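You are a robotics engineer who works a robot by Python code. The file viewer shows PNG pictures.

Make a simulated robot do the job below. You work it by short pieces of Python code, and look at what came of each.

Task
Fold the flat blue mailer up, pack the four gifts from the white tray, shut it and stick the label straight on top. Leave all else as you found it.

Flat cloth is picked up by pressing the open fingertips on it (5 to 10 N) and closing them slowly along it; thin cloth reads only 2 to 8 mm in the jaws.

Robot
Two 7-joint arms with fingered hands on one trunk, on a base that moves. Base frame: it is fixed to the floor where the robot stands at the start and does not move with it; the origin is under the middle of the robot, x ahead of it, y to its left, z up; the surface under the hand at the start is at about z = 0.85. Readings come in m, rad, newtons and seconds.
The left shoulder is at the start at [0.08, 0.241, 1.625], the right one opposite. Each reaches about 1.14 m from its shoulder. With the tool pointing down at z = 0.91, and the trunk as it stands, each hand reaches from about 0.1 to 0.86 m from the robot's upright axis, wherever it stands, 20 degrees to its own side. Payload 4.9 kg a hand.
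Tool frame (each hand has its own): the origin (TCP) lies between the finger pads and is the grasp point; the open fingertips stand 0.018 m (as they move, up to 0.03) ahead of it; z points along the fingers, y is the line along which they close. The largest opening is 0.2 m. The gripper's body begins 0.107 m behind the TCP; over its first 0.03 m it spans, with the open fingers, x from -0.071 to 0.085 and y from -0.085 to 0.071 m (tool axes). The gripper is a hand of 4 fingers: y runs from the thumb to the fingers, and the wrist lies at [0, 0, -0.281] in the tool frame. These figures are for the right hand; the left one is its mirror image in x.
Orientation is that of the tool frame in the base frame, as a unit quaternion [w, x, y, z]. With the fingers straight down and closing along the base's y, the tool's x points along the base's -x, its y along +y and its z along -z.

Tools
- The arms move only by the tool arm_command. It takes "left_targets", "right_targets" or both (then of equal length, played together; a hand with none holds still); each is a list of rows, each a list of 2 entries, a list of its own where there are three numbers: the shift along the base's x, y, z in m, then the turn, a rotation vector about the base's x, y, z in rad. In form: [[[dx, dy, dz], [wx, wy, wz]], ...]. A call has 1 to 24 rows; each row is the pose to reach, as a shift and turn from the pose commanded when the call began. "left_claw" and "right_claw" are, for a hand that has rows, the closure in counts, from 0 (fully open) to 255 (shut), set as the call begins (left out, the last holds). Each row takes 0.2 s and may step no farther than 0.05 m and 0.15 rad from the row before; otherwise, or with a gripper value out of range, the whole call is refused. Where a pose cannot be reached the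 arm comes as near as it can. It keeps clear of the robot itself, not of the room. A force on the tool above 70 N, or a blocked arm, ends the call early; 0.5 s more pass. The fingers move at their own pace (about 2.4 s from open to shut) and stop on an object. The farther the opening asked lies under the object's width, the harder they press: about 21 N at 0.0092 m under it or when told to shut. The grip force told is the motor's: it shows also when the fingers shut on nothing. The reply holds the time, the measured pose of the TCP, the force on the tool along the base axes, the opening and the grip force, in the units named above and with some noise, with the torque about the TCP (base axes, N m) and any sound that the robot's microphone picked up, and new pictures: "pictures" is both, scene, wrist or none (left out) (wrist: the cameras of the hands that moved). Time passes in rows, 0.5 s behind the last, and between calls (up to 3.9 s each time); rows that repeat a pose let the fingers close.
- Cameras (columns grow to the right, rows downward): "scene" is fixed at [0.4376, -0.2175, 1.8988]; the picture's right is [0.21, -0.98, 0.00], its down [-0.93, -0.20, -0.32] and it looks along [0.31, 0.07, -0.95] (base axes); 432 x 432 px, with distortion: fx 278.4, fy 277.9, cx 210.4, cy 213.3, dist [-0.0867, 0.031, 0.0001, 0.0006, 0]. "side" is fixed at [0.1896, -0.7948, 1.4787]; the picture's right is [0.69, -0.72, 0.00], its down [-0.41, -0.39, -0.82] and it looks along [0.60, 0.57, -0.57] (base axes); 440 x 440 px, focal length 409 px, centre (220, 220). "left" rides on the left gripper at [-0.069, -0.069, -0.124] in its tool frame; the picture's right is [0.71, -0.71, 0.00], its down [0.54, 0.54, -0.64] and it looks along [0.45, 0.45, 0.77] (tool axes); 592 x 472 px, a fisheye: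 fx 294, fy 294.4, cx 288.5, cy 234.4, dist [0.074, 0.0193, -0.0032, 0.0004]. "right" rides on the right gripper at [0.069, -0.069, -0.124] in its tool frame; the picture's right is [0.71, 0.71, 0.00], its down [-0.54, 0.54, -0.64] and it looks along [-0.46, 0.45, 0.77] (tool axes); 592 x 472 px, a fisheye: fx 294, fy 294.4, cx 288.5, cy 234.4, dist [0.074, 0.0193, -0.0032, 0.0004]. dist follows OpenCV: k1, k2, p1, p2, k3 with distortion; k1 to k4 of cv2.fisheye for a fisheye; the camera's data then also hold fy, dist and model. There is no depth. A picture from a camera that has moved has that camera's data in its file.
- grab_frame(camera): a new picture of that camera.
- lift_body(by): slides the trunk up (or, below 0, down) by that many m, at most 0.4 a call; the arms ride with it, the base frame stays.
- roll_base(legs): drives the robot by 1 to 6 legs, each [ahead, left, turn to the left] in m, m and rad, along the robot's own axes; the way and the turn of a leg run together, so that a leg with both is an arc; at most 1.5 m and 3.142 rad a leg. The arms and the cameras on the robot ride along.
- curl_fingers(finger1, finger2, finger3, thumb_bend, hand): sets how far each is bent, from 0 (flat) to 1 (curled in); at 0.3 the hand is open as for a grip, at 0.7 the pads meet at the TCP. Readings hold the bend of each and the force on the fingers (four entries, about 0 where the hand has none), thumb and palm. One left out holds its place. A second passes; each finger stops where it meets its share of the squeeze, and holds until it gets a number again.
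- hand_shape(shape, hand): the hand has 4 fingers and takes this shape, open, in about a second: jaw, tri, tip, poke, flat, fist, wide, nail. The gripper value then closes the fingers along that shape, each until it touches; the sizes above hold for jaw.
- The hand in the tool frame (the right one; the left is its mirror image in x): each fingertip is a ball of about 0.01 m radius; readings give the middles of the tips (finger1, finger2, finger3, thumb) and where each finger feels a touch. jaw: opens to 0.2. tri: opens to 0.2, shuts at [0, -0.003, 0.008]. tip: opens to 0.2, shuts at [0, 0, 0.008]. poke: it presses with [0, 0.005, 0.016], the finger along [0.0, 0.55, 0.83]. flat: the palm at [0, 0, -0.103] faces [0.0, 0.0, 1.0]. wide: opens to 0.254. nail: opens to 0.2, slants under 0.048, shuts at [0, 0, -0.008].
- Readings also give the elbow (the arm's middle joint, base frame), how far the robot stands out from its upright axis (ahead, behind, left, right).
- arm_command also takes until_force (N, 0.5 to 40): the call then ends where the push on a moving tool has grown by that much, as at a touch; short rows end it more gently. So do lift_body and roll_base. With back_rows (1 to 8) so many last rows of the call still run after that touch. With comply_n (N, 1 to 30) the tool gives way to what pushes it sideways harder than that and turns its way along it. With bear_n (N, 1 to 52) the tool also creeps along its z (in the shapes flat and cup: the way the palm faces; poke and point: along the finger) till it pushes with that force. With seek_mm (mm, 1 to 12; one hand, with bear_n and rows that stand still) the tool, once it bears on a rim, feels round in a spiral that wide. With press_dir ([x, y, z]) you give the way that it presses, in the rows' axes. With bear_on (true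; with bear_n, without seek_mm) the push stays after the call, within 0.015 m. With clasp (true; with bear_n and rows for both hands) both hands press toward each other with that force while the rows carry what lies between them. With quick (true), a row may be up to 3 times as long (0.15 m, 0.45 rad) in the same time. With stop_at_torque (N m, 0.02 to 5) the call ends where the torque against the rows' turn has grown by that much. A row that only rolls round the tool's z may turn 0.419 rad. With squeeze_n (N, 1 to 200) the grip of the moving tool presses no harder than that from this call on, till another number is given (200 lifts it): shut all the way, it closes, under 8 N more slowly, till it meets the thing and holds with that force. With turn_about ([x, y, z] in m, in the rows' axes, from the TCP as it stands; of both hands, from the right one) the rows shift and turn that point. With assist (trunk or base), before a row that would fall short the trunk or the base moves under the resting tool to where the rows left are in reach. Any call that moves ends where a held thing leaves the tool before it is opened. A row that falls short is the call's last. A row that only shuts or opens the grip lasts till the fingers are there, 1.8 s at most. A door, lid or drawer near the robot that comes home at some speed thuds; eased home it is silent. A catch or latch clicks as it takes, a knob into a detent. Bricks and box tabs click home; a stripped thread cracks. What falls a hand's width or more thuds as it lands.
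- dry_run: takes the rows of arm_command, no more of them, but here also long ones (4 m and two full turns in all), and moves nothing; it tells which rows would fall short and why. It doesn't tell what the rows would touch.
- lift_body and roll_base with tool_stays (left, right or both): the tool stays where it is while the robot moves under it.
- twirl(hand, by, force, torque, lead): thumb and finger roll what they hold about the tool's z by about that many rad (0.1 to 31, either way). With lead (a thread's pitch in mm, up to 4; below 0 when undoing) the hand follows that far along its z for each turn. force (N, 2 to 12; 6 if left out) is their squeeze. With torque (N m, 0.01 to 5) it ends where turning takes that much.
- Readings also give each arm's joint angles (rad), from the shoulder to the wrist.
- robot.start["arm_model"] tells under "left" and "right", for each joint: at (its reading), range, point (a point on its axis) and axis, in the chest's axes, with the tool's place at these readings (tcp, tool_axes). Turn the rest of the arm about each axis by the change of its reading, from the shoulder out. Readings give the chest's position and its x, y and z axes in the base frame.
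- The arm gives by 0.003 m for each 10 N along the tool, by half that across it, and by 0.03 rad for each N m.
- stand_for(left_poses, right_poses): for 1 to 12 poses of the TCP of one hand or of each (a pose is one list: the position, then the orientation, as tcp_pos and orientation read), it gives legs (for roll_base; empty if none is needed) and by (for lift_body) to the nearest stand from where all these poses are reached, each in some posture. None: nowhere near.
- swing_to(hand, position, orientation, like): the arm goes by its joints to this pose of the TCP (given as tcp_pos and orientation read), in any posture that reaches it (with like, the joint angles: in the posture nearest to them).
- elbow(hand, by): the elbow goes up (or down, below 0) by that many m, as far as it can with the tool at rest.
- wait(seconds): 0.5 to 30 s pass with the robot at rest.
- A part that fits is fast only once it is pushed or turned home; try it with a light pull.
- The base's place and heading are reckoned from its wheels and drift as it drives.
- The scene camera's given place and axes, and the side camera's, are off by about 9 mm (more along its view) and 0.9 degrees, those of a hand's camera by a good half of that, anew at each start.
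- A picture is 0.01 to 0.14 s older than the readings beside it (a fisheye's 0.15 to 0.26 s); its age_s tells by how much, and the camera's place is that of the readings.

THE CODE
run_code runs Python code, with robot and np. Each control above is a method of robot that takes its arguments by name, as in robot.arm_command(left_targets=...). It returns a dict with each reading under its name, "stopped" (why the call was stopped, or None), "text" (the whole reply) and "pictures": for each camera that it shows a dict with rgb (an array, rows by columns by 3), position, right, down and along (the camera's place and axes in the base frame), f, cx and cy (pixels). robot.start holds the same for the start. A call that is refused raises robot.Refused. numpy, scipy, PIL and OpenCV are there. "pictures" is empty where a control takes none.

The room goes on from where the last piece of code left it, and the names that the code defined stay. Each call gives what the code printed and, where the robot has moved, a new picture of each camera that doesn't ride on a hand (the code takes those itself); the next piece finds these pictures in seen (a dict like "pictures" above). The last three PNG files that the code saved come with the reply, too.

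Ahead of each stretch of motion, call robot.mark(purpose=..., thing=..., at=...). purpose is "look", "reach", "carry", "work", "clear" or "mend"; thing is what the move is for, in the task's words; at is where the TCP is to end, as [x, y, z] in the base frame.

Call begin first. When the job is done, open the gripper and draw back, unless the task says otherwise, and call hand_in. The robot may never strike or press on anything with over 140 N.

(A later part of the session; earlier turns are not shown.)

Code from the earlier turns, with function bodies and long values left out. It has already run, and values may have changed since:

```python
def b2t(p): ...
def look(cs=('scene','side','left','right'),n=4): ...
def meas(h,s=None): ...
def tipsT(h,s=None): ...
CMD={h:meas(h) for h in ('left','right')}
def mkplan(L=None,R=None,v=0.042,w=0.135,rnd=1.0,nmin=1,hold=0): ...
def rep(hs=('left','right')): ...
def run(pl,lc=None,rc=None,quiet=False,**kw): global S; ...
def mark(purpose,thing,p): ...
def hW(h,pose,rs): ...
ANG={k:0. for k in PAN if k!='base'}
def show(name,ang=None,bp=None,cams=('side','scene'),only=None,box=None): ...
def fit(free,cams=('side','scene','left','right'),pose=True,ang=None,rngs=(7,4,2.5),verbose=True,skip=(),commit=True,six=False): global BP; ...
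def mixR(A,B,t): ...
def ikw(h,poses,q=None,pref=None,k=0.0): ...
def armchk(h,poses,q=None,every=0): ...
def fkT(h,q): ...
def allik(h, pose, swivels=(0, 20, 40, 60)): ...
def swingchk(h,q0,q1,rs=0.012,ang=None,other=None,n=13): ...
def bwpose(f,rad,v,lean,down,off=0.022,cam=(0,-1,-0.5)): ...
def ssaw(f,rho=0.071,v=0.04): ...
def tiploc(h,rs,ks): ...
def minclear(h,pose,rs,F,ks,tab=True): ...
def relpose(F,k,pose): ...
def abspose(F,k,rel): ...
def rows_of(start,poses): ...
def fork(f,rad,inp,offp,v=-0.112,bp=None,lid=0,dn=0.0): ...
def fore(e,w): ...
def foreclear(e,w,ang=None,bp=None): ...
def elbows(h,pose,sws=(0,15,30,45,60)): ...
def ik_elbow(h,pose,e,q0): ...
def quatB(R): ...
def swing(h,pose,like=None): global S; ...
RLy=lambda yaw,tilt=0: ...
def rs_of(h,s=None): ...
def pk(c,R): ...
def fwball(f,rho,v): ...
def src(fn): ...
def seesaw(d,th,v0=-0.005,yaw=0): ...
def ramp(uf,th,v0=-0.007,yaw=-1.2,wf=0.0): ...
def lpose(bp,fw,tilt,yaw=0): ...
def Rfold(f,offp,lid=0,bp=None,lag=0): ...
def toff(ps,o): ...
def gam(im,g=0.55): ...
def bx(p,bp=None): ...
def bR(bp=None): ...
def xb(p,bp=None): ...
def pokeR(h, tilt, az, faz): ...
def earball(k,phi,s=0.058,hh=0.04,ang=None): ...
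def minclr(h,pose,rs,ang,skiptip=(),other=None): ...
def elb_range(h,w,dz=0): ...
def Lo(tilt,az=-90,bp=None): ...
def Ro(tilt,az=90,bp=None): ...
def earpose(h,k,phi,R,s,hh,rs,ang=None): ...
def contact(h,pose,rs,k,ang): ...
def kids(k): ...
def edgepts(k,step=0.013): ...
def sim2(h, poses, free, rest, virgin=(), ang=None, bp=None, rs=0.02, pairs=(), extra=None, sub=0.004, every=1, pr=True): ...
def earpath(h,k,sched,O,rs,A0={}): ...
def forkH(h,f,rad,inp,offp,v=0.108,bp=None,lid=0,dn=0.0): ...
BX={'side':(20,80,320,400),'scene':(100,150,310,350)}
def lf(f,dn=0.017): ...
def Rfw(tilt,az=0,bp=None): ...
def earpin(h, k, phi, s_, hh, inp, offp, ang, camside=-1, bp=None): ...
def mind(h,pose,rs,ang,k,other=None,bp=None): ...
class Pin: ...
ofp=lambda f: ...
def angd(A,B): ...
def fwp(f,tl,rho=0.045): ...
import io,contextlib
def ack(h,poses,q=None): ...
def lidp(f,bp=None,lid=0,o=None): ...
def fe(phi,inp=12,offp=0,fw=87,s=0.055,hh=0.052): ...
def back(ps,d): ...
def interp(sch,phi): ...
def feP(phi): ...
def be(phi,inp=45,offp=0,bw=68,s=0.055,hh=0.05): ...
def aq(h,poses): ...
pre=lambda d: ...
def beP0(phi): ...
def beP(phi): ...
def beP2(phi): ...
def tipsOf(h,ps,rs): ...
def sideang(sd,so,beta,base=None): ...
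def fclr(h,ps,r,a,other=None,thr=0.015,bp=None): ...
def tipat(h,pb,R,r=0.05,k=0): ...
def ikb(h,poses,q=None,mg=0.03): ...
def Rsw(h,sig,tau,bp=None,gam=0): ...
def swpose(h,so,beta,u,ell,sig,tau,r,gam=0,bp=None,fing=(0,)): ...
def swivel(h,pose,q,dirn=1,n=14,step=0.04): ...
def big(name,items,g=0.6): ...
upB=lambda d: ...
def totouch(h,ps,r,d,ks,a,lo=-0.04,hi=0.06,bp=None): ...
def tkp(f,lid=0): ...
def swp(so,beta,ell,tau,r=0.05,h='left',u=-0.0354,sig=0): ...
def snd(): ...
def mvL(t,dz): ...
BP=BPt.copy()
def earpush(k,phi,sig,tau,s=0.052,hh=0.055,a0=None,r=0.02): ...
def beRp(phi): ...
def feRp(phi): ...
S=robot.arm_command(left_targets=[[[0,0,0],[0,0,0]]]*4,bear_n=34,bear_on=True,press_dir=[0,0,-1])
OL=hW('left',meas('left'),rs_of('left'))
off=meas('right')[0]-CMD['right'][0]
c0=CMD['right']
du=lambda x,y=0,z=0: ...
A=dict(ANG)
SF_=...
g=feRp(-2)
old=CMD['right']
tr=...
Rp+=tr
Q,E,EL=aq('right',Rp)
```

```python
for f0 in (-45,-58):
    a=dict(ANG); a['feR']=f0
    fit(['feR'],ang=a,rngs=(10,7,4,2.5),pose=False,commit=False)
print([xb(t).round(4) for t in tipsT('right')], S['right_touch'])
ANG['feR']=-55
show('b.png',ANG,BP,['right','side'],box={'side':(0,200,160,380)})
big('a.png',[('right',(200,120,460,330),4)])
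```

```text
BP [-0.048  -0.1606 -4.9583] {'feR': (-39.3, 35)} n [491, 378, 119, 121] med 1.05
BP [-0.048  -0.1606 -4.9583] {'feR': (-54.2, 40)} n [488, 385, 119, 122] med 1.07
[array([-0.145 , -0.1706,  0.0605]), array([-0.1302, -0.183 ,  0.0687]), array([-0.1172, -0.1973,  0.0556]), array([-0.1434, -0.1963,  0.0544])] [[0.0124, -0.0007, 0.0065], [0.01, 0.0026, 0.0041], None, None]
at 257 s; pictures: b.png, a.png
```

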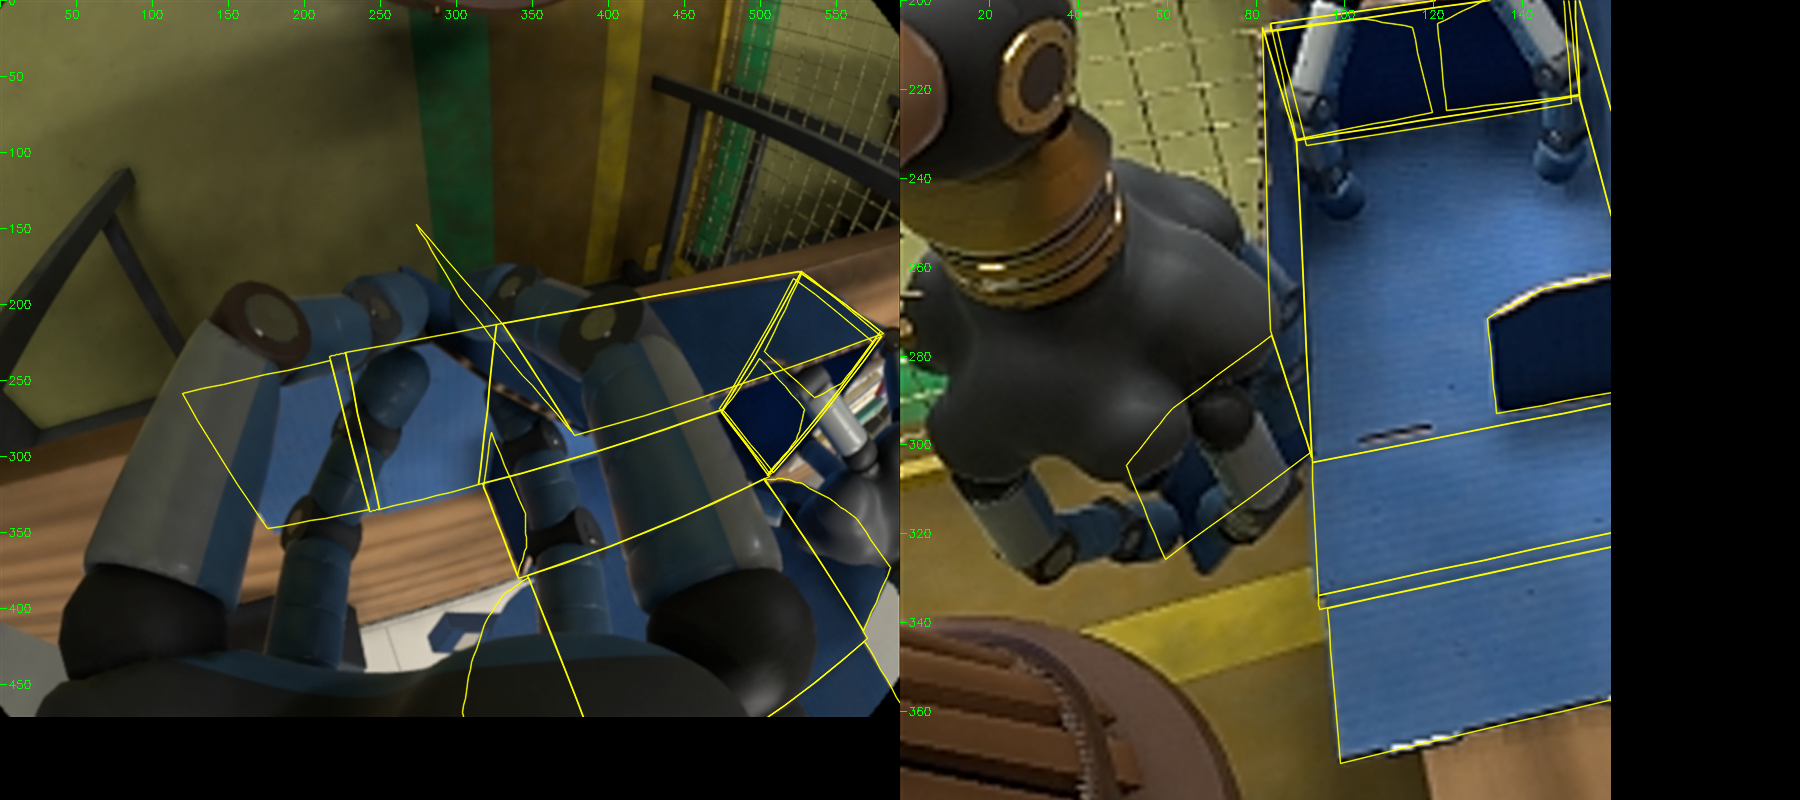

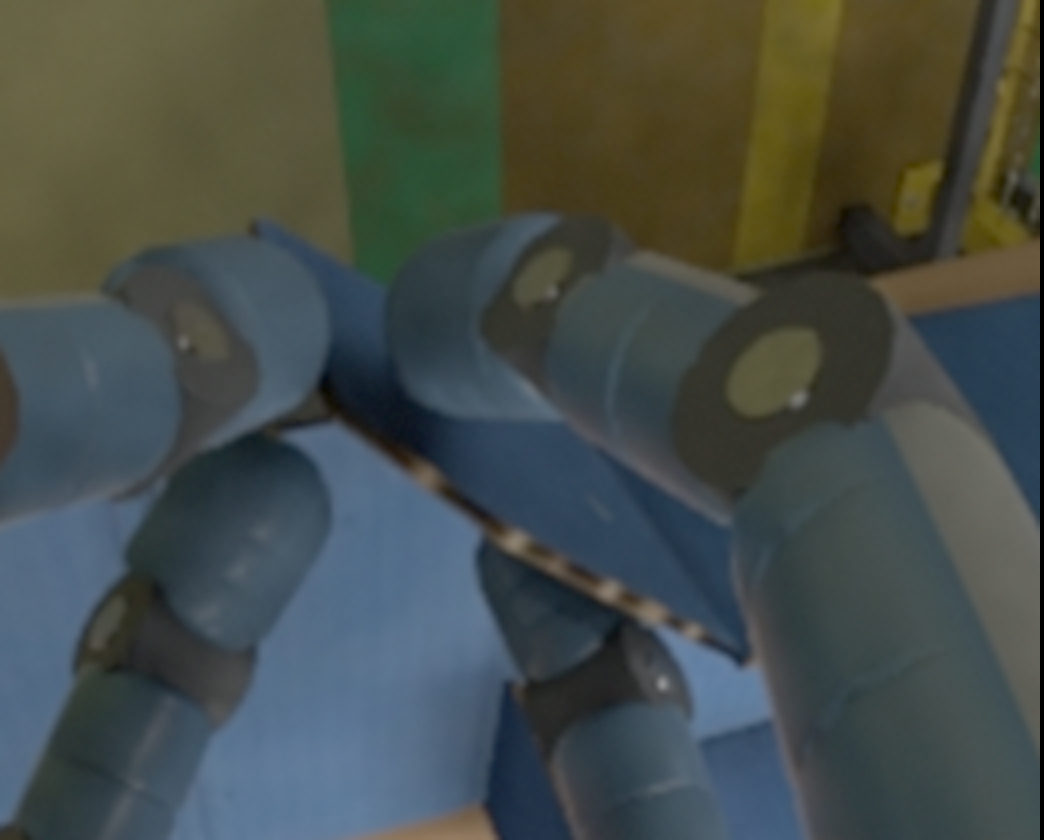

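```python
c0=CMD['right']
Rp=[(c0[0]+du(*d),c0[1]) for d in ((-0.006,-0.008,0.002),(-0.012,-0.016,0.01),(-0.018,-0.02,0.024),(-0.024,-0.018,0.038))]
ack('right',Rp)
mark('mend','blue mailer: front right ear',Rp[-1][0])
run({'right':Rp}); rep(('left',))
V=look()
for f0 in (-12,-24,-36):
    a=dict(ANG); a['feR']=f0
    fit(['feR'],ang=a,rngs=(10,7,4,2.5),pose=False,commit=False)
ANG['feR']=-24
show('b.png',ANG,BP,['right','side'],box={'side':(0,200,160,380)})
```

```text
right forearm-trunk 0.504 ik err 0.0001 last q [ 1.69  1.45 -2.27  2.47  1.04 -1.    0.2 ] elbow [-0.49 -0.71  0.52] max|v| 0.71 min elbow w 0.49 | q4max 2.47 q6 -1.0 -0.99
R p [-0.217  -0.3477  0.1012] z [ 0.08  0.27 -0.96] F [-0.5  0.6 -0.2] w 0.0186 g 0.0 ff [0.0, 0.1, 0.1, 0.0, 0.1, 0.0] q [1.71, 1.46, -2.29, 2.48, 1.02, -0.98, 0.2]
t 259.0 stopped: None ["right joints allow a turn about the tool's z of: [2.967, -3.665]"]
L p [-0.0357 -0.0484  0.0222] z [ 0.   -0.03 -1.  ] F [ 0.3  1.1 33.6] w 0.1399 g 0.1 ff [16.1, 14.3, 3.0, 0.0, 0.1, 0.0] q [0.52, 0.92, -1.76, 1.83, 0.9, -1.56, 0.47]
t 259.0 stopped: None ["right joints allow a turn about the tool's z of: [2.967, -3.665]"]
BP [-0.048  -0.1606 -4.9583] {'feR': (-19.6, 49)} n [514, 395, 124, 127] med 1.01
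BP [-0.048  -0.1606 -4.9583] {'feR': (-19.6, 49)} n [514, 395, 124, 127] med 1.01
BP [-0.048  -0.1606 -4.9583] {'feR': (-19.6, 49)} n [514, 395, 124, 127] med 1.01
at 259 s; pictures: scene, side, b.png
```

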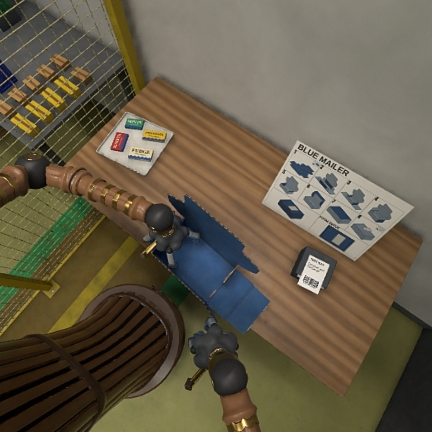

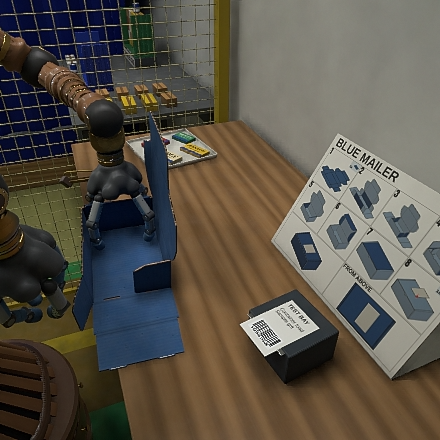

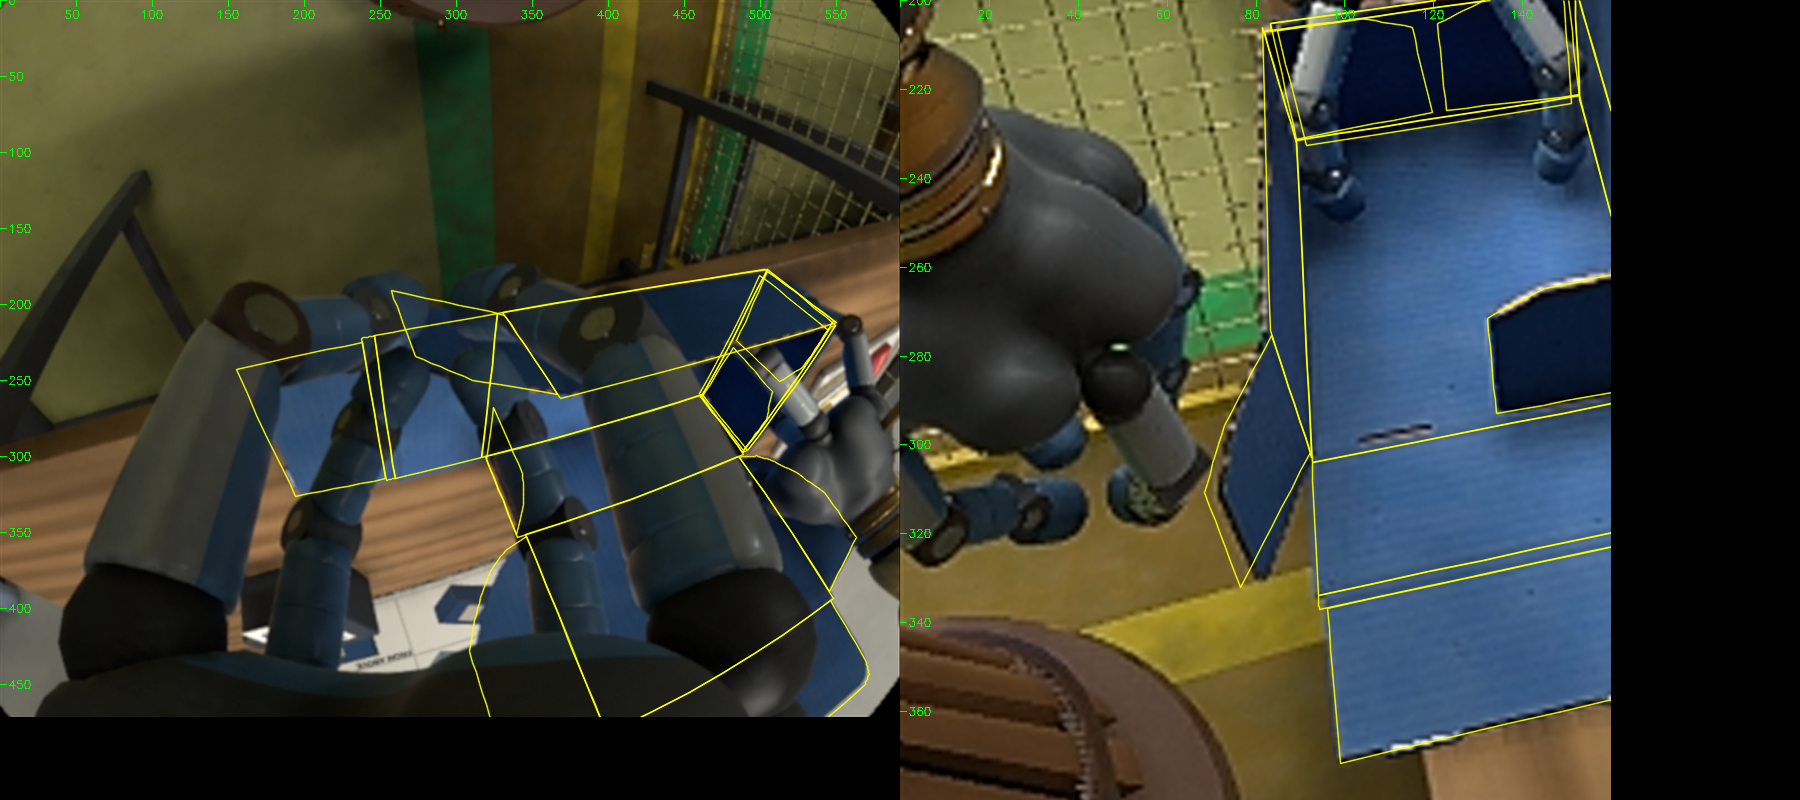

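```python
ANG['feR']=-19.6; A=dict(ANG); A['beR']=88
SF_=[(-20,3,16,0.046,0.057)]+SF_
g=feRp(-20); c0=CMD['right']; print(xb(c0[0]),xb(g[0]))
off=meas('right')[0]-c0[0]; print(off)
Rp=[(bx((-0.158,-0.18,0.096)),g[1]),(g[0]+du(-0.016,0.0,0.016),g[1]),(g[0]+du(-0.01,0.002,0.002),g[1])]
for ps in Rp: print(xb(ps[0]).round(3),fclr('right',ps,0.02,ANG,OL,thr=0.02))
phis=[-19,-6,8,22,36,50,63,76,88,100,113,126,140]
Rp+=[feRp(p) for p in phis]
for p,ps in zip(phis,Rp[3:]):
    a=dict(A); a['feR']=p; print(p,xb(ps[0]).round(3),fclr('right',ps,0.02,a,OL,thr=0.01))
ack('right',Rp)
print([round(angd(a[1],b[1]),1) for a,b in zip([CMD['right']]+Rp,Rp)])
```

```text
[-0.1533968  -0.19899108  0.10437136] [-0.14593838 -0.156313    0.0629972 ]
[ 0.00101605 -0.00218712 -0.00317127]
[-0.158 -0.18   0.096] {}
[-0.162 -0.156  0.079] {}
[-0.156 -0.154  0.065] {'f3:feR': 10}
-19 [-0.145 -0.158  0.063] {'f3:feR': 0}
-6 [-0.129 -0.175  0.065] {'f2:feR': 4, 'f3:feR': 0}
8 [-0.114 -0.186  0.066] {'f2:feR': 0, 'f3:feR': 6}
22 [-0.101 -0.192  0.066] {'f2:feR': 0}
36 [-0.087 -0.194  0.068] {'f2:feR': 0}
50 [-0.071 -0.19   0.069] {'f2:feR': 0}
63 [-0.057 -0.182  0.07 ] {'f2:feR': 0}
76 [-0.047 -0.171  0.071] {'f1:feR': 7, 'f2:feR': 0}
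88 [-0.04  -0.159  0.072] {'f1:feR': 0, 'f2:feR': 0}
100 [-0.035 -0.153  0.073] {'f1:feR': 0, 'f2:feR': 8}
113 [-0.029 -0.144  0.074] {'f1:feR': 0, 'f2:beR': 8}
126 [-0.026 -0.133  0.074] {'f1:feR': 0, 'f2:beR': 9}
140 [-0.025 -0.119  0.074] {'f1:feR': 0, 'f3:beR': 3}
right forearm-trunk 0.469 ik err 0.0000 last q [ 1.22  1.33 -2.1   2.2   1.12 -1.17  0.41] elbow [-0.29 -0.66  0.48] max|v| 0.71 min elbow w 0.46 | q4max 2.48 q6 -1.17 -0.91
[np.float64(0.2), np.float64(0.0), np.float64(0.0), np.float64(0.0), np.float64(0.0), np.float64(0.9), np.float64(1.5), np.float64(1.1), np.float64(0.7), np.float64(0.0), np.float64(0.0), np.float64(0.0), np.float64(1.6), np.float64(2.1), np.float64(3.7), np.float64(4.3)]
at 259 s; pictures: none, as the robot has not moved
```

```python
Rp+=[feRp(p) for p in (152,161,167,169)]
Rp=[(p-off*np.array([0.5,0.5,0.8]),R) for p,R in Rp]
print(max(angd(a[1],b[1]) for a,b in zip([CMD['right']]+Rp,Rp)))
mark('work','blue mailer: front right ear',Rp[-1][0])
run({'right':Rp}); rep(('left',))
V=look(); ANG.update(feR=168)
fit(['fw','bw','beR','feR'],rngs=(10,7,4,2.5))
show('b.png',ANG,BP,['right','left'])
```

```text
5.122093361386379
R p [-0.0989 -0.2411  0.0715] z [-0.14  0.06 -0.99] F [ 0.1  0.4 -0.3] w 0.019 g 0.1 ff [0.6, 0.0, 0.0, 0.1, 0.1, 0.0] q [1.06, 1.3, -2.06, 2.16, 1.22, -1.33, 0.51]
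t 263.5 stopped: None ["right joints allow a turn about the tool's z of: [2.793, -3.665]"]
L p [-0.0373 -0.0494  0.0218] z [ 0.   -0.02 -1.  ] F [-1.8 -2.5 33.7] w 0.1407 g 0.0 ff [17.2, 12.1, 4.3, 0.0, 0.2, 0.0] q [0.52, 0.92, -1.76, 1.83, 0.9, -1.56, 0.48]
t 263.5 stopped: None ["right joints allow a turn about the tool's z of: [2.793, -3.665]"]
BP [-0.0462 -0.1601 -4.9616] {'fw': (89.8, 129), 'bw': (87.6, 43), 'beR': (88.4, 44), 'feR': (173.1, 32)} n [385, 201, 120, 158] med 1.00
at 263 s; pictures: scene, side, b.png
```

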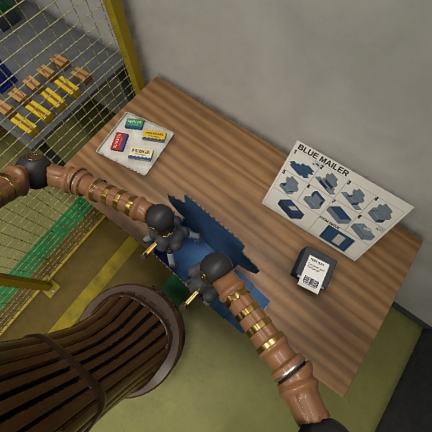

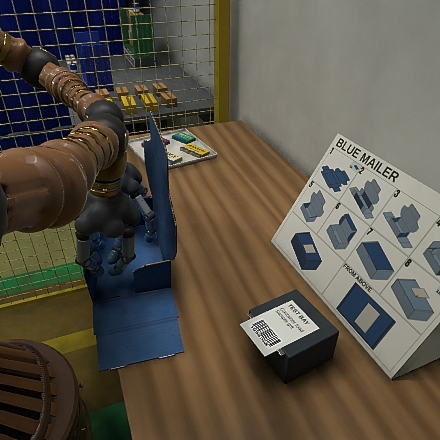

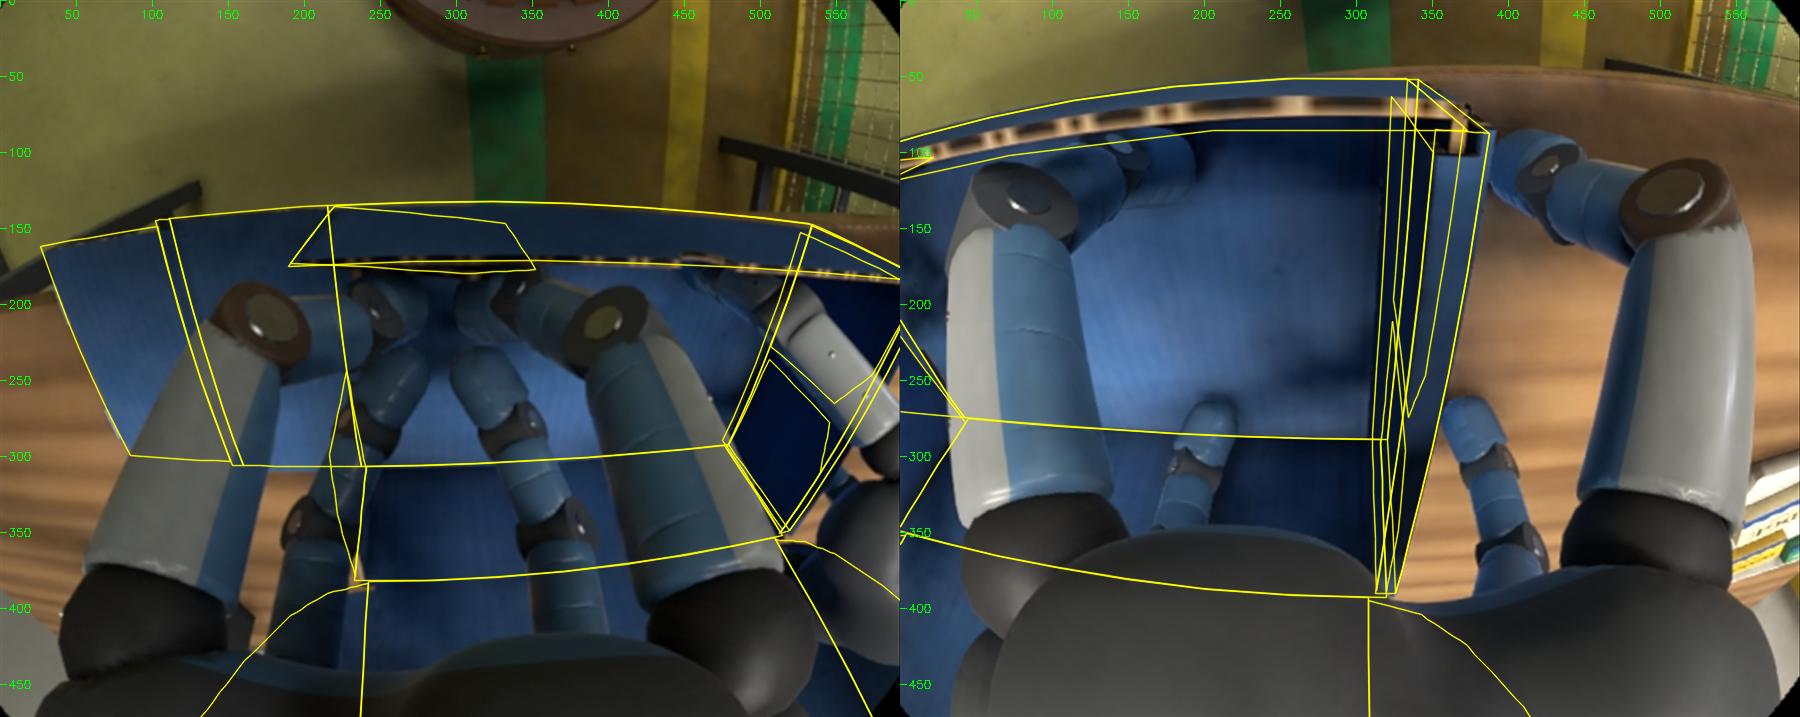

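```python
ANG.update(fw=88,bw=87.5)
A=dict(ANG); A['beR']=88
Rp=[feRp(p) for p in (162,150,136,122,109,97,86,77)]
Rp=[(p+np.array([0,0,0.003]),R) for p,R in Rp]
A2=dict(A); A2['feR']=88
for sig,gam in ((38,-4),(34,-4),(38,0),(38,-8)):
    Rh=Rsw('right',sig,0,gam=gam)
    old=CMD['right']; CMD['right']=Rp[-1]
    tr=mkplan(R=[(Rp[-1][0]+du(-0.008,-0.035,0.004),mixR(Rp[-1][1],Rh,0.2),0.03),tipat('right',(-0.104,-0.275,0.05),mixR(Rp[-1][1],Rh,0.85)),tipat('right',(-0.102,-0.284,0.004),Rh)+(0.022,)],w=0.145)['right']; CMD['right']=old
    sc=[tipat('right',(-0.097,-0.285,-0.012),Rh),tipat('right',(-0.086,-0.285,-0.021),Rh),tipat('right',(-0.07,-0.285,-0.02),Rh)]
    SWR=[(4,0,-0.066,0.066,sig+3,0,0.05,gam),(9,0,-0.064,0.067,43,2,0.05,gam),(16,0,-0.061,0.067,45,4,0.05,-3),(25,3,-0.058,0.067,46,8,0.05,-2),(34,6,-0.055,0.067,46,12,0.05,-1),(43,8,-0.052,0.067,45,15,0.05,0),(56,10,-0.047,0.066,44,19,0.05,0),(72,10,-0.043,0.065,42,23,0.05,0),(86,10,-0.04,0.064,38,27,0.05,0)]
    P2=[swpose('right',*s_) for s_ in SWR]
    print(sig,gam,len(tr),fclr('right',sc[-1],0.05,A2),fclr('right',P2[0],0.05,sideang('R',4,0,A2)))
    Q,E,EL=aq('right',Rp+tr+sc+P2); print('  ',Q.min(0).round(2),Q.max(0).round(2),E.max().round(3),EL[:,1].min().round(2))
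```

```text
38 -4 7 {'f1:siR': 1, 'f1:table': 10, 'f2:siR': 9, 'f2:table': 12, 'f3:table': 12, 'th:table': 11} {'f1:siR': 0, 'f1:table': 6, 'f2:siR': 11, 'th:table': 7}
   [ 1.08  1.31 -2.57  2.15 -0.28 -1.31  0.12] [ 1.87  1.56 -2.05  2.48  1.22 -0.52  1.07] 0.008 -0.72
34 -4 6 {'f1:siR': 0, 'f1:table': 10, 'f2:siR': 5, 'f2:table': 8, 'f3:table': 8, 'th:table': 11} {'f1:siR': 0, 'f1:table': 6, 'f2:siR': 5, 'th:table': 7}
   [ 1.08  1.31 -2.55  2.15 -0.28 -1.31  0.12] [ 1.87  1.56 -2.05  2.48  1.22 -0.52  1.07] 0.001 -0.72
38 0 7 {'f1:siR': 1, 'f1:table': 10, 'f2:siR': 9, 'f2:table': 12, 'f3:table': 12} {'f1:siR': 0, 'f1:table': 6, 'f2:siR': 10, 'th:table': 12}
   [ 1.08  1.31 -2.57  2.15 -0.28 -1.31  0.12] [ 1.87  1.56 -2.05  2.48  1.22 -0.52  1.07] 0.014 -0.72
38 -8 7 {'f1:siR': 1, 'f1:table': 10, 'f2:siR': 9, 'f2:table': 12, 'f3:table': 12, 'th:table': 6} {'f1:siR': 0, 'f1:table': 6, 'f2:siR': 11, 'th:table': 2}
   [ 1.08  1.31 -2.57  2.15 -0.28 -1.31  0.1 ] [ 1.87  1.56 -2.05  2.48  1.22 -0.52  1.07] 0.002 -0.72
at 263 s; pictures: none, as the robot has not moved
```

```python
Rh=Rsw('right',36,0,gam=-5)
old=CMD['right']; CMD['right']=Rp[-1]
tr=mkplan(R=[(Rp[-1][0]+du(-0.008,-0.035,0.004),mixR(Rp[-1][1],Rh,0.2),0.03),tipat('right',(-0.104,-0.275,0.05),mixR(Rp[-1][1],Rh,0.85)),tipat('right',(-0.102,-0.284,0.004),Rh)+(0.022,)],w=0.145)['right']; CMD['right']=old
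sc=[tipat('right',(-0.097,-0.285,-0.012),Rh),tipat('right',(-0.086,-0.285,-0.021),Rh),tipat('right',(-0.07,-0.285,-0.02),Rh)]
SWR=[(4,0,-0.066,0.066,38,0,0.05,-5),(9,0,-0.064,0.067,39,3,0.05,-5),(16,0,-0.061,0.067,40,6,0.05,-4),(25,3,-0.058,0.067,41,10,0.05,-3),(34,6,-0.055,0.067,41,14,0.05,-2),(43,8,-0.052,0.067,40,17,0.05,-1),(56,10,-0.047,0.066,39,20,0.05,0),(72,10,-0.043,0.065,37,23,0.05,0),(86,10,-0.04,0.064,33,26,0.05,0)]
P2=[swpose('right',*s_) for s_ in SWR]
ALL=Rp+tr+sc+P2
Q,E,EL=aq('right',ALL)
for i in range(7,len(ALL)): print(i,Q[i].round(2),E[i].round(3),EL[i].round(2))
rgR=np.array(robot.start['arm_model']['right']['range'])
q0=np.array(S['right_joint angles']); ps0=fkT('right',q0)[:2]
for dirn in (1,-1):
    for q,e,m in swivel('right',ps0,q0,dirn,n=6):
        buf=io.StringIO()
        with contextlib.redirect_stdout(buf): oo=armchk('right',ALL,q)
        Q=np.array([x[0] for x in oo]); M=np.minimum(Q-rgR[:,0],rgR[:,1]-Q)
        print(q.round(2),e.round(2),'|',buf.getvalue().strip()[6:32], M.min(0).round(2))
```

```text
7 [ 1.51  1.34 -2.15  2.22  1.18 -0.96  0.12] 0.0 [-0.41 -0.7   0.47]
8 [ 1.59  1.36 -2.19  2.28  1.05 -0.94  0.13] 0.0 [-0.44 -0.7   0.48]
9 [ 1.68  1.37 -2.23  2.33  0.9  -0.92  0.14] 0.0 [-0.48 -0.7   0.49]
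10 [ 1.78  1.37 -2.28  2.36  0.72 -0.89  0.13] 0.0 [-0.53 -0.7   0.48]
11 [ 1.87  1.39 -2.35  2.38  0.53 -0.83  0.15] 0.0 [-0.57 -0.7   0.49]
12 [ 1.87  1.44 -2.44  2.37  0.3  -0.75  0.3 ] 0.001 [-0.57 -0.7   0.51]
13 [ 1.87  1.43 -2.5   2.34  0.13 -0.72  0.39] 0.0 [-0.57 -0.7   0.5 ]
14 [ 1.87  1.4  -2.55  2.3  -0.01 -0.71  0.46] 0.0 [-0.57 -0.69  0.49]
15 [ 1.86  1.37 -2.55  2.26 -0.02 -0.7   0.46] 0.0 [-0.57 -0.69  0.48]
16 [ 1.84  1.35 -2.54  2.23 -0.01 -0.69  0.46] 0.0 [-0.56 -0.69  0.47]
17 [ 1.8   1.35 -2.52  2.21  0.02 -0.7   0.47] 0.0 [-0.54 -0.69  0.47]
18 [ 1.83  1.35 -2.51  2.22 -0.01 -0.68  0.47] 0.0 [-0.56 -0.69  0.47]
19 [ 1.85  1.37 -2.5   2.22  0.01 -0.61  0.48] 0.0 [-0.56 -0.69  0.48]
20 [ 1.87  1.4  -2.48  2.24  0.03 -0.56  0.52] 0.0 [-0.57 -0.7   0.49]
21 [ 1.87  1.45 -2.47  2.26  0.03 -0.5   0.6 ] 0.002 [-0.57 -0.7   0.51]
22 [ 1.87  1.49 -2.44  2.3   0.08 -0.46  0.66] 0.001 [-0.57 -0.7   0.53]
23 [ 1.85  1.53 -2.41  2.34  0.14 -0.45  0.69] 0.0 [-0.57 -0.71  0.55]
24 [ 1.82  1.55 -2.37  2.4   0.2  -0.49  0.74] 0.0 [-0.55 -0.71  0.56]
25 [ 1.75  1.55 -2.33  2.46  0.27 -0.55  0.78] 0.0 [-0.52 -0.72  0.56]
26 [ 1.65  1.55 -2.31  2.46  0.37 -0.57  0.82] 0.0 [-0.47 -0.72  0.56]
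[ 1.11  1.22 -2.01  2.16  1.18 -1.43  0.47] [-0.25 -0.62  0.43] | forearm-trunk 0.504 ik err [0.   0.61 0.01 0.11 1.68 0.6  2.19]
[ 1.15  1.13 -1.97  2.16  1.13 -1.52  0.43] [-0.27 -0.61  0.4 ] | forearm-trunk 0.504 ik err [0.   0.61 0.01 0.11 1.72 0.51 2.19]
[ 1.19  1.04 -1.93  2.16  1.09 -1.61  0.39] [-0.29 -0.6   0.36] | forearm-trunk 0.504 ik err [0.   0.61 0.01 0.11 1.74 0.42 2.19]
[ 1.23  0.95 -1.89  2.16  1.04 -1.7   0.34] [-0.31 -0.59  0.33] | forearm-trunk 0.504 ik err [0.   0.61 0.01 0.11 1.77 0.33 2.19]
[ 1.26  0.86 -1.85  2.16  0.98 -1.79  0.28] [-0.33 -0.57  0.3 ] | forearm-trunk 0.504 ik err [0.   0.61 0.01 0.11 1.8  0.25 2.19]
[ 1.3   0.77 -1.82  2.16  0.92 -1.87  0.22] [-0.35 -0.55  0.27] | forearm-trunk 0.504 ik err [0.   0.61 0.01 0.11 1.84 0.16 2.19]
[ 1.02  1.39 -2.1   2.16  1.25 -1.24  0.55] [-0.21 -0.62  0.5 ] | forearm-trunk 0.504 ik err [0.   0.61 0.01 0.11 1.6  0.79 2.19]
[ 0.96  1.47 -2.16  2.16  1.29 -1.14  0.58] [-0.19 -0.61  0.53] | forearm-trunk 0.504 ik err [0.   0.61 0.01 0.11 1.57 0.89 2.19]
[ 0.91  1.55 -2.21  2.16  1.32 -1.04  0.61] [-0.17 -0.6   0.56] | forearm-trunk 0.504 ik err [0.   0.58 0.01 0.11 1.54 0.99 2.19]
[ 0.85  1.62 -2.27  2.16  1.35 -0.94  0.64] [-0.15 -0.58  0.6 ] | forearm-trunk 0.504 ik err [0.   0.51 0.01 0.11 1.51 1.09 2.19]
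[ 0.79  1.69 -2.33  2.16  1.38 -0.84  0.66] [-0.13 -0.56  0.63] | forearm-trunk 0.504 ik err [0.   0.44 0.01 0.11 1.48 1.19 2.19]
[ 0.72  1.76 -2.4   2.16  1.41 -0.74  0.69] [-0.12 -0.54  0.65] | forearm-trunk 0.504 ik err [0.   0.39 0.   0.11 1.45 1.29 2.19]
at 263 s; pictures: none, as the robot has not moved
```

```python
for ps in tr: print(xb(ps[0]).round(3),fclr('right',ps,0.05,A2,OL,thr=0.012))
mark('work','blue mailer: front right ear',Rp[-1][0])
run({'right':Rp+tr[:1]})
mark('reach','blue mailer: right side flap',tr[-1][0])
run({'right':tr[1:]},rc=153); rep(('left',))
V=look(); ANG.update(feR=88)
fit(['fw','bw','beR','feR'],rngs=(10,7,4,2.5))
print([xb(t).round(4) for t in tipsT('right')], tipsT('right')[:,0], b2t(np.array(S['right_elbow'])))
show('b.png',ANG,BP,['right','scene'],box=BX)
```

```text
[-0.051 -0.196  0.076] {}
[-0.057 -0.225  0.077] {}
[-0.064 -0.255  0.076] {}
[-0.07  -0.285  0.074] {}
[-0.074 -0.305  0.066] {}
[-0.075 -0.314  0.05 ] {}
[-0.075 -0.317  0.031] {'f1:siR': 12}
R p [-0.1119 -0.3496  0.0735] z [ 0.18  0.29 -0.94] F [-0.3  0.3  0. ] w 0.0193 g 0.1 ff [0.1, 0.1, 0.1, 0.0, 0.1, 0.0] q [1.59, 1.36, -2.21, 2.28, 1.03, -0.92, 0.15]
t 265.9 stopped: None ["right joints allow a turn about the tool's z of: [3.142, -3.84]"]
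R p [-0.1461 -0.4669  0.0287] z [ 0.59  0.01 -0.81] F [ 0.1  0.6 -1. ] w 0.08 g 0.1 ff [0.1, 0.1, 0.0, 0.1, 0.0, 0.0] q [1.86, 1.4, -2.56, 2.3, -0.03, -0.7, 0.48]
t 267.6 stopped: None ["right joints allow a turn about the tool's z of: [2.443, -3.491]"]
L p [-0.0366 -0.0502  0.0219] z [-0.   -0.02 -1.  ] F [ 0.8 -5.4 33.6] w 0.1401 g 0.0 ff [18.1, 10.0, 5.9, 0.0, 0.1, 0.0] q [0.52, 0.92, -1.76, 1.83, 0.9, -1.55, 0.47]
t 267.6 stopped: None ["right joints allow a turn about the tool's z of: [2.443, -3.491]"]
BP [-0.0477 -0.1593 -5.2868] {'fw': (88.6, 154), 'bw': (85.6, 56), 'beR': (-41.0, 39), 'feR': (89.4, 82)} n [447, 391, 117, 92] med 0.89
[array([-0.0975, -0.282 ,  0.0012]), array([-0.0405, -0.2767,  0.0433]), array([-0.0329, -0.3476,  0.0427]), array([-0.0897, -0.3525,  0.0017])] [-0.17080217 -0.11347392 -0.1124406  -0.16950029] [-0.56485225 -0.69321413  0.49260009]
at 268 s; pictures: scene, side, b.png
```

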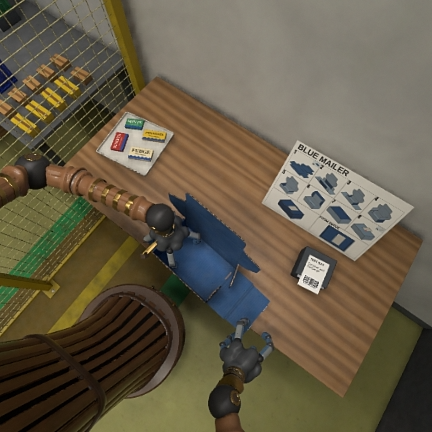

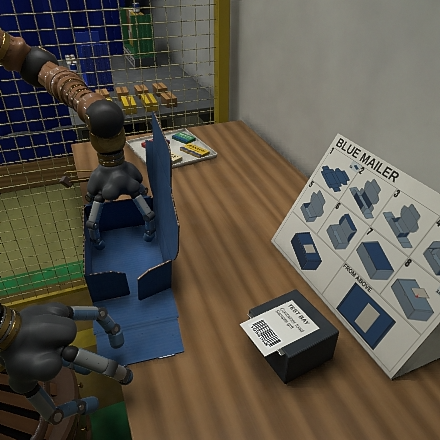

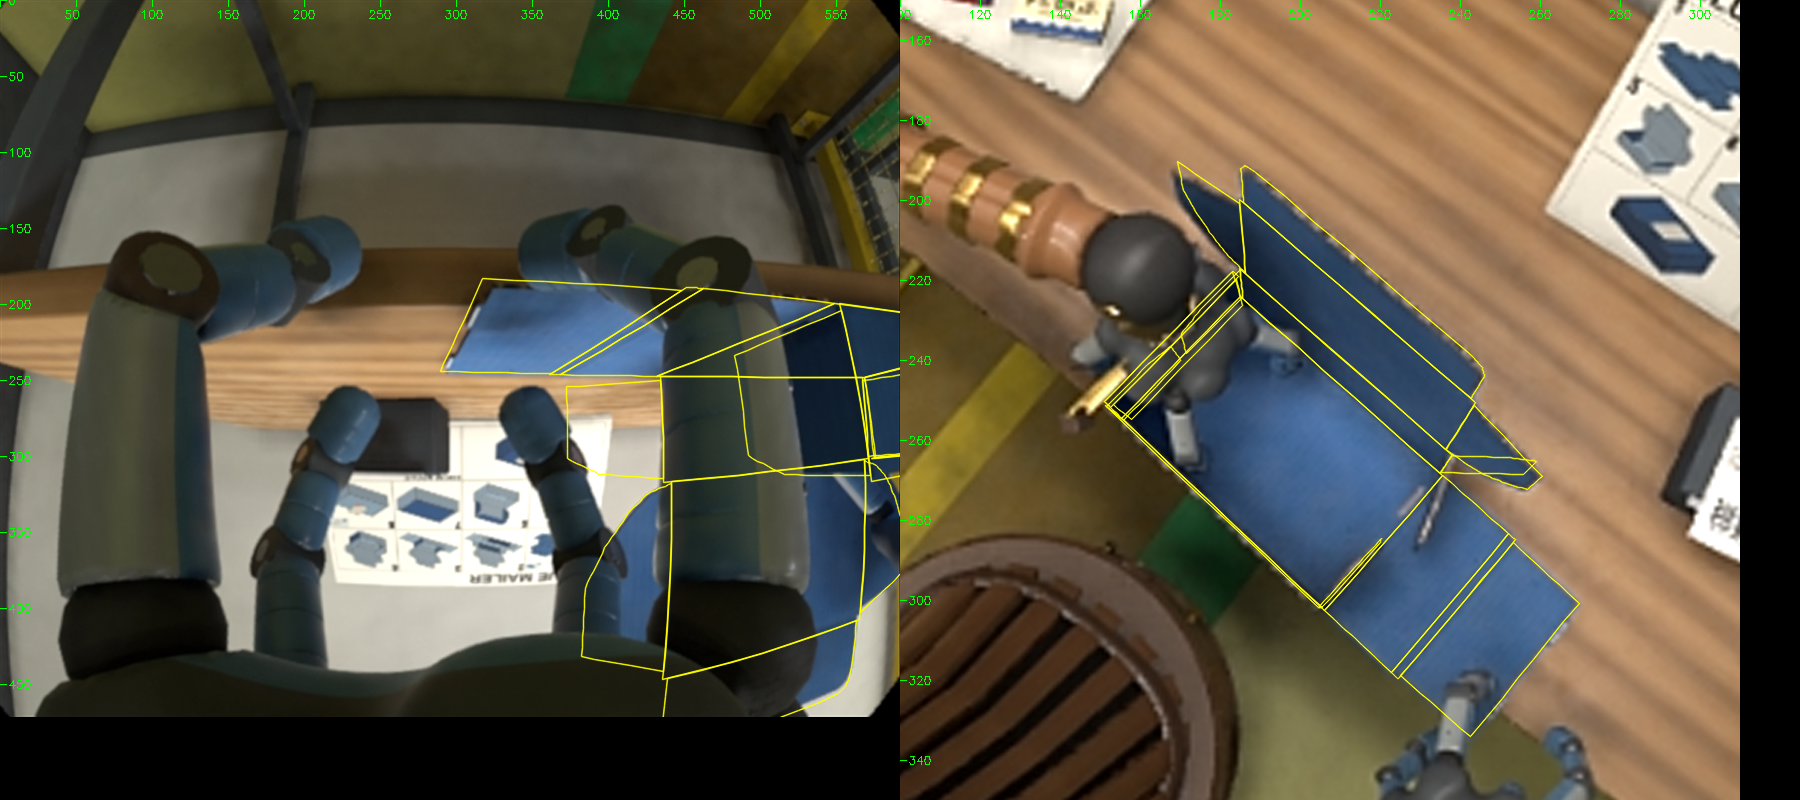

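```python
ANG.update(beR=70,bw=87.5)
fit(['fw','bw','beR','feR'],rngs=(7,4,2.5))
RV=Rsw('right',0,0); c0=CMD['right']; OL=hW('left',meas('left'),rs_of('left'))
Rw=[(c0[0]+du(0.0,0.005,0.03),mixR(c0[1],RV,0.25)),(bx((-0.02,-0.265,0.062)),mixR(c0[1],RV,0.85)),(bx((-0.001,-0.225,0.056)),RV,0.025),(bx((-0.001,-0.17,0.056)),RV,0.014),(bx((-0.001,-0.128,0.056)),RV,0.012)]
pl=mkplan(R=Rw,rnd=0.6)
for i,ps in enumerate(pl['right']):
    r=min(0.085,0.05+0.0084*(i+1))
    print(i,xb(ps[0]).round(3),fclr('right',ps,r,ANG,OL,thr=0.012))
ack('right',pl['right'])
```

```text
BP [-0.0477 -0.1593 -5.309 ] {'fw': (88.7, 154), 'bw': (85.6, 51), 'beR': (67.2, 72), 'feR': (89.4, 82)} n [461, 409, 120, 85] med 0.84
0 [-0.07  -0.313  0.054] {}
1 [-0.059 -0.301  0.061] {}
2 [-0.041 -0.285  0.062] {}
3 [-0.025 -0.268  0.062] {}
4 [-0.012 -0.249  0.06 ] {}
5 [-0.003 -0.229  0.057] {'f2:beR': 12}
6 [-0.001 -0.213  0.056] {'f1:feR': 11, 'f2:beR': -1}
7 [-0.001 -0.2    0.056] {'f1:fw': 11, 'f1:feR': -2, 'f2:beR': -13}
8 [-0.001 -0.187  0.056] {'f1:fw': 8, 'f1:feR': -13, 'f2:beR': -3}
9 [-0.001 -0.174  0.056] {'f1:fw': 8, 'f1:feR': 0, 'f2:beR': 9}
10 [-0.001 -0.162  0.056] {'f1:fw': 8}
11 [-0.001 -0.151  0.056] {'f1:fw': 8}
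12 [-0.001 -0.139  0.056] {'f1:fw': 8}
13 [-0.001 -0.128  0.056] {'f1:fw': 8}
right forearm-trunk 0.514 ik err 0.0002 last q [ 0.95  1.54 -2.25  2.12  1.15 -1.03  0.62] elbow [-0.18 -0.61  0.56] max|v| 0.72 min elbow w 0.54 | q4max 2.35 q6 -1.03 -0.8
at 268 s; pictures: none, as the robot has not moved
```

```python
Rw=[(c0[0]+du(0.0,0.005,0.03),mixR(c0[1],RV,0.25)),(bx((-0.018,-0.265,0.062)),mixR(c0[1],RV,0.85)),(bx((0.001,-0.225,0.056)),RV,0.025),(bx((0.001,-0.17,0.056)),RV,0.016),(bx((0.001,-0.128,0.056)),RV,0.014)]
pl=mkplan(R=Rw,rnd=0.6)
mark('mend','blue mailer: right ears',pl['right'][-1][0])
run(pl,rc=64); rep(('left',))
V=look(); ANG.update(feR=168,beR=168)
fit(['fw','bw','beR','feR'],rngs=(7,4,2.5))
print([xb(t).round(4) for t in tipsT('right')])
show('b.png',ANG,BP,['right','side'],box={'side':(40,180,200,380)})
```

```text
R p [-0.0563 -0.2871  0.0525] z [ 0.  0. -1.] F [-2.4 -2.4  0.3] w 0.1487 g 0.1 ff [1.8, 4.8, 0.0, 0.0, 0.0, 0.1] q [1.0, 1.48, -2.21, 2.12, 1.11, -1.09, 0.59]
t 270.7 stopped: None ["right joints allow a turn about the tool's z of: [3.142, -3.84]"]
L p [-0.0368 -0.0503  0.0218] z [-0.   -0.03 -1.  ] F [-0.2 -2.3 36.2] w 0.1401 g 0.1 ff [18.0, 12.8, 4.8, 0.0, 0.1, 0.1] q [0.52, 0.92, -1.77, 1.83, 0.9, -1.55, 0.47]
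t 270.7 stopped: None ["right joints allow a turn about the tool's z of: [3.142, -3.84]"]
BP [-0.0474 -0.16   -4.3545] {'fw': (88.6, 144), 'bw': (85.1, 33), 'beR': (173.4, 38), 'feR': (171.4, 31)} n [332, 234, 119, 144] med 1.07
[array([-0.0576, -0.0653,  0.0448]), array([ 0.0586, -0.0692,  0.0444]), array([ 0.0594, -0.1878,  0.0447]), array([-0.0603, -0.1852,  0.0431])]
at 271 s; pictures: scene, side, b.png
```

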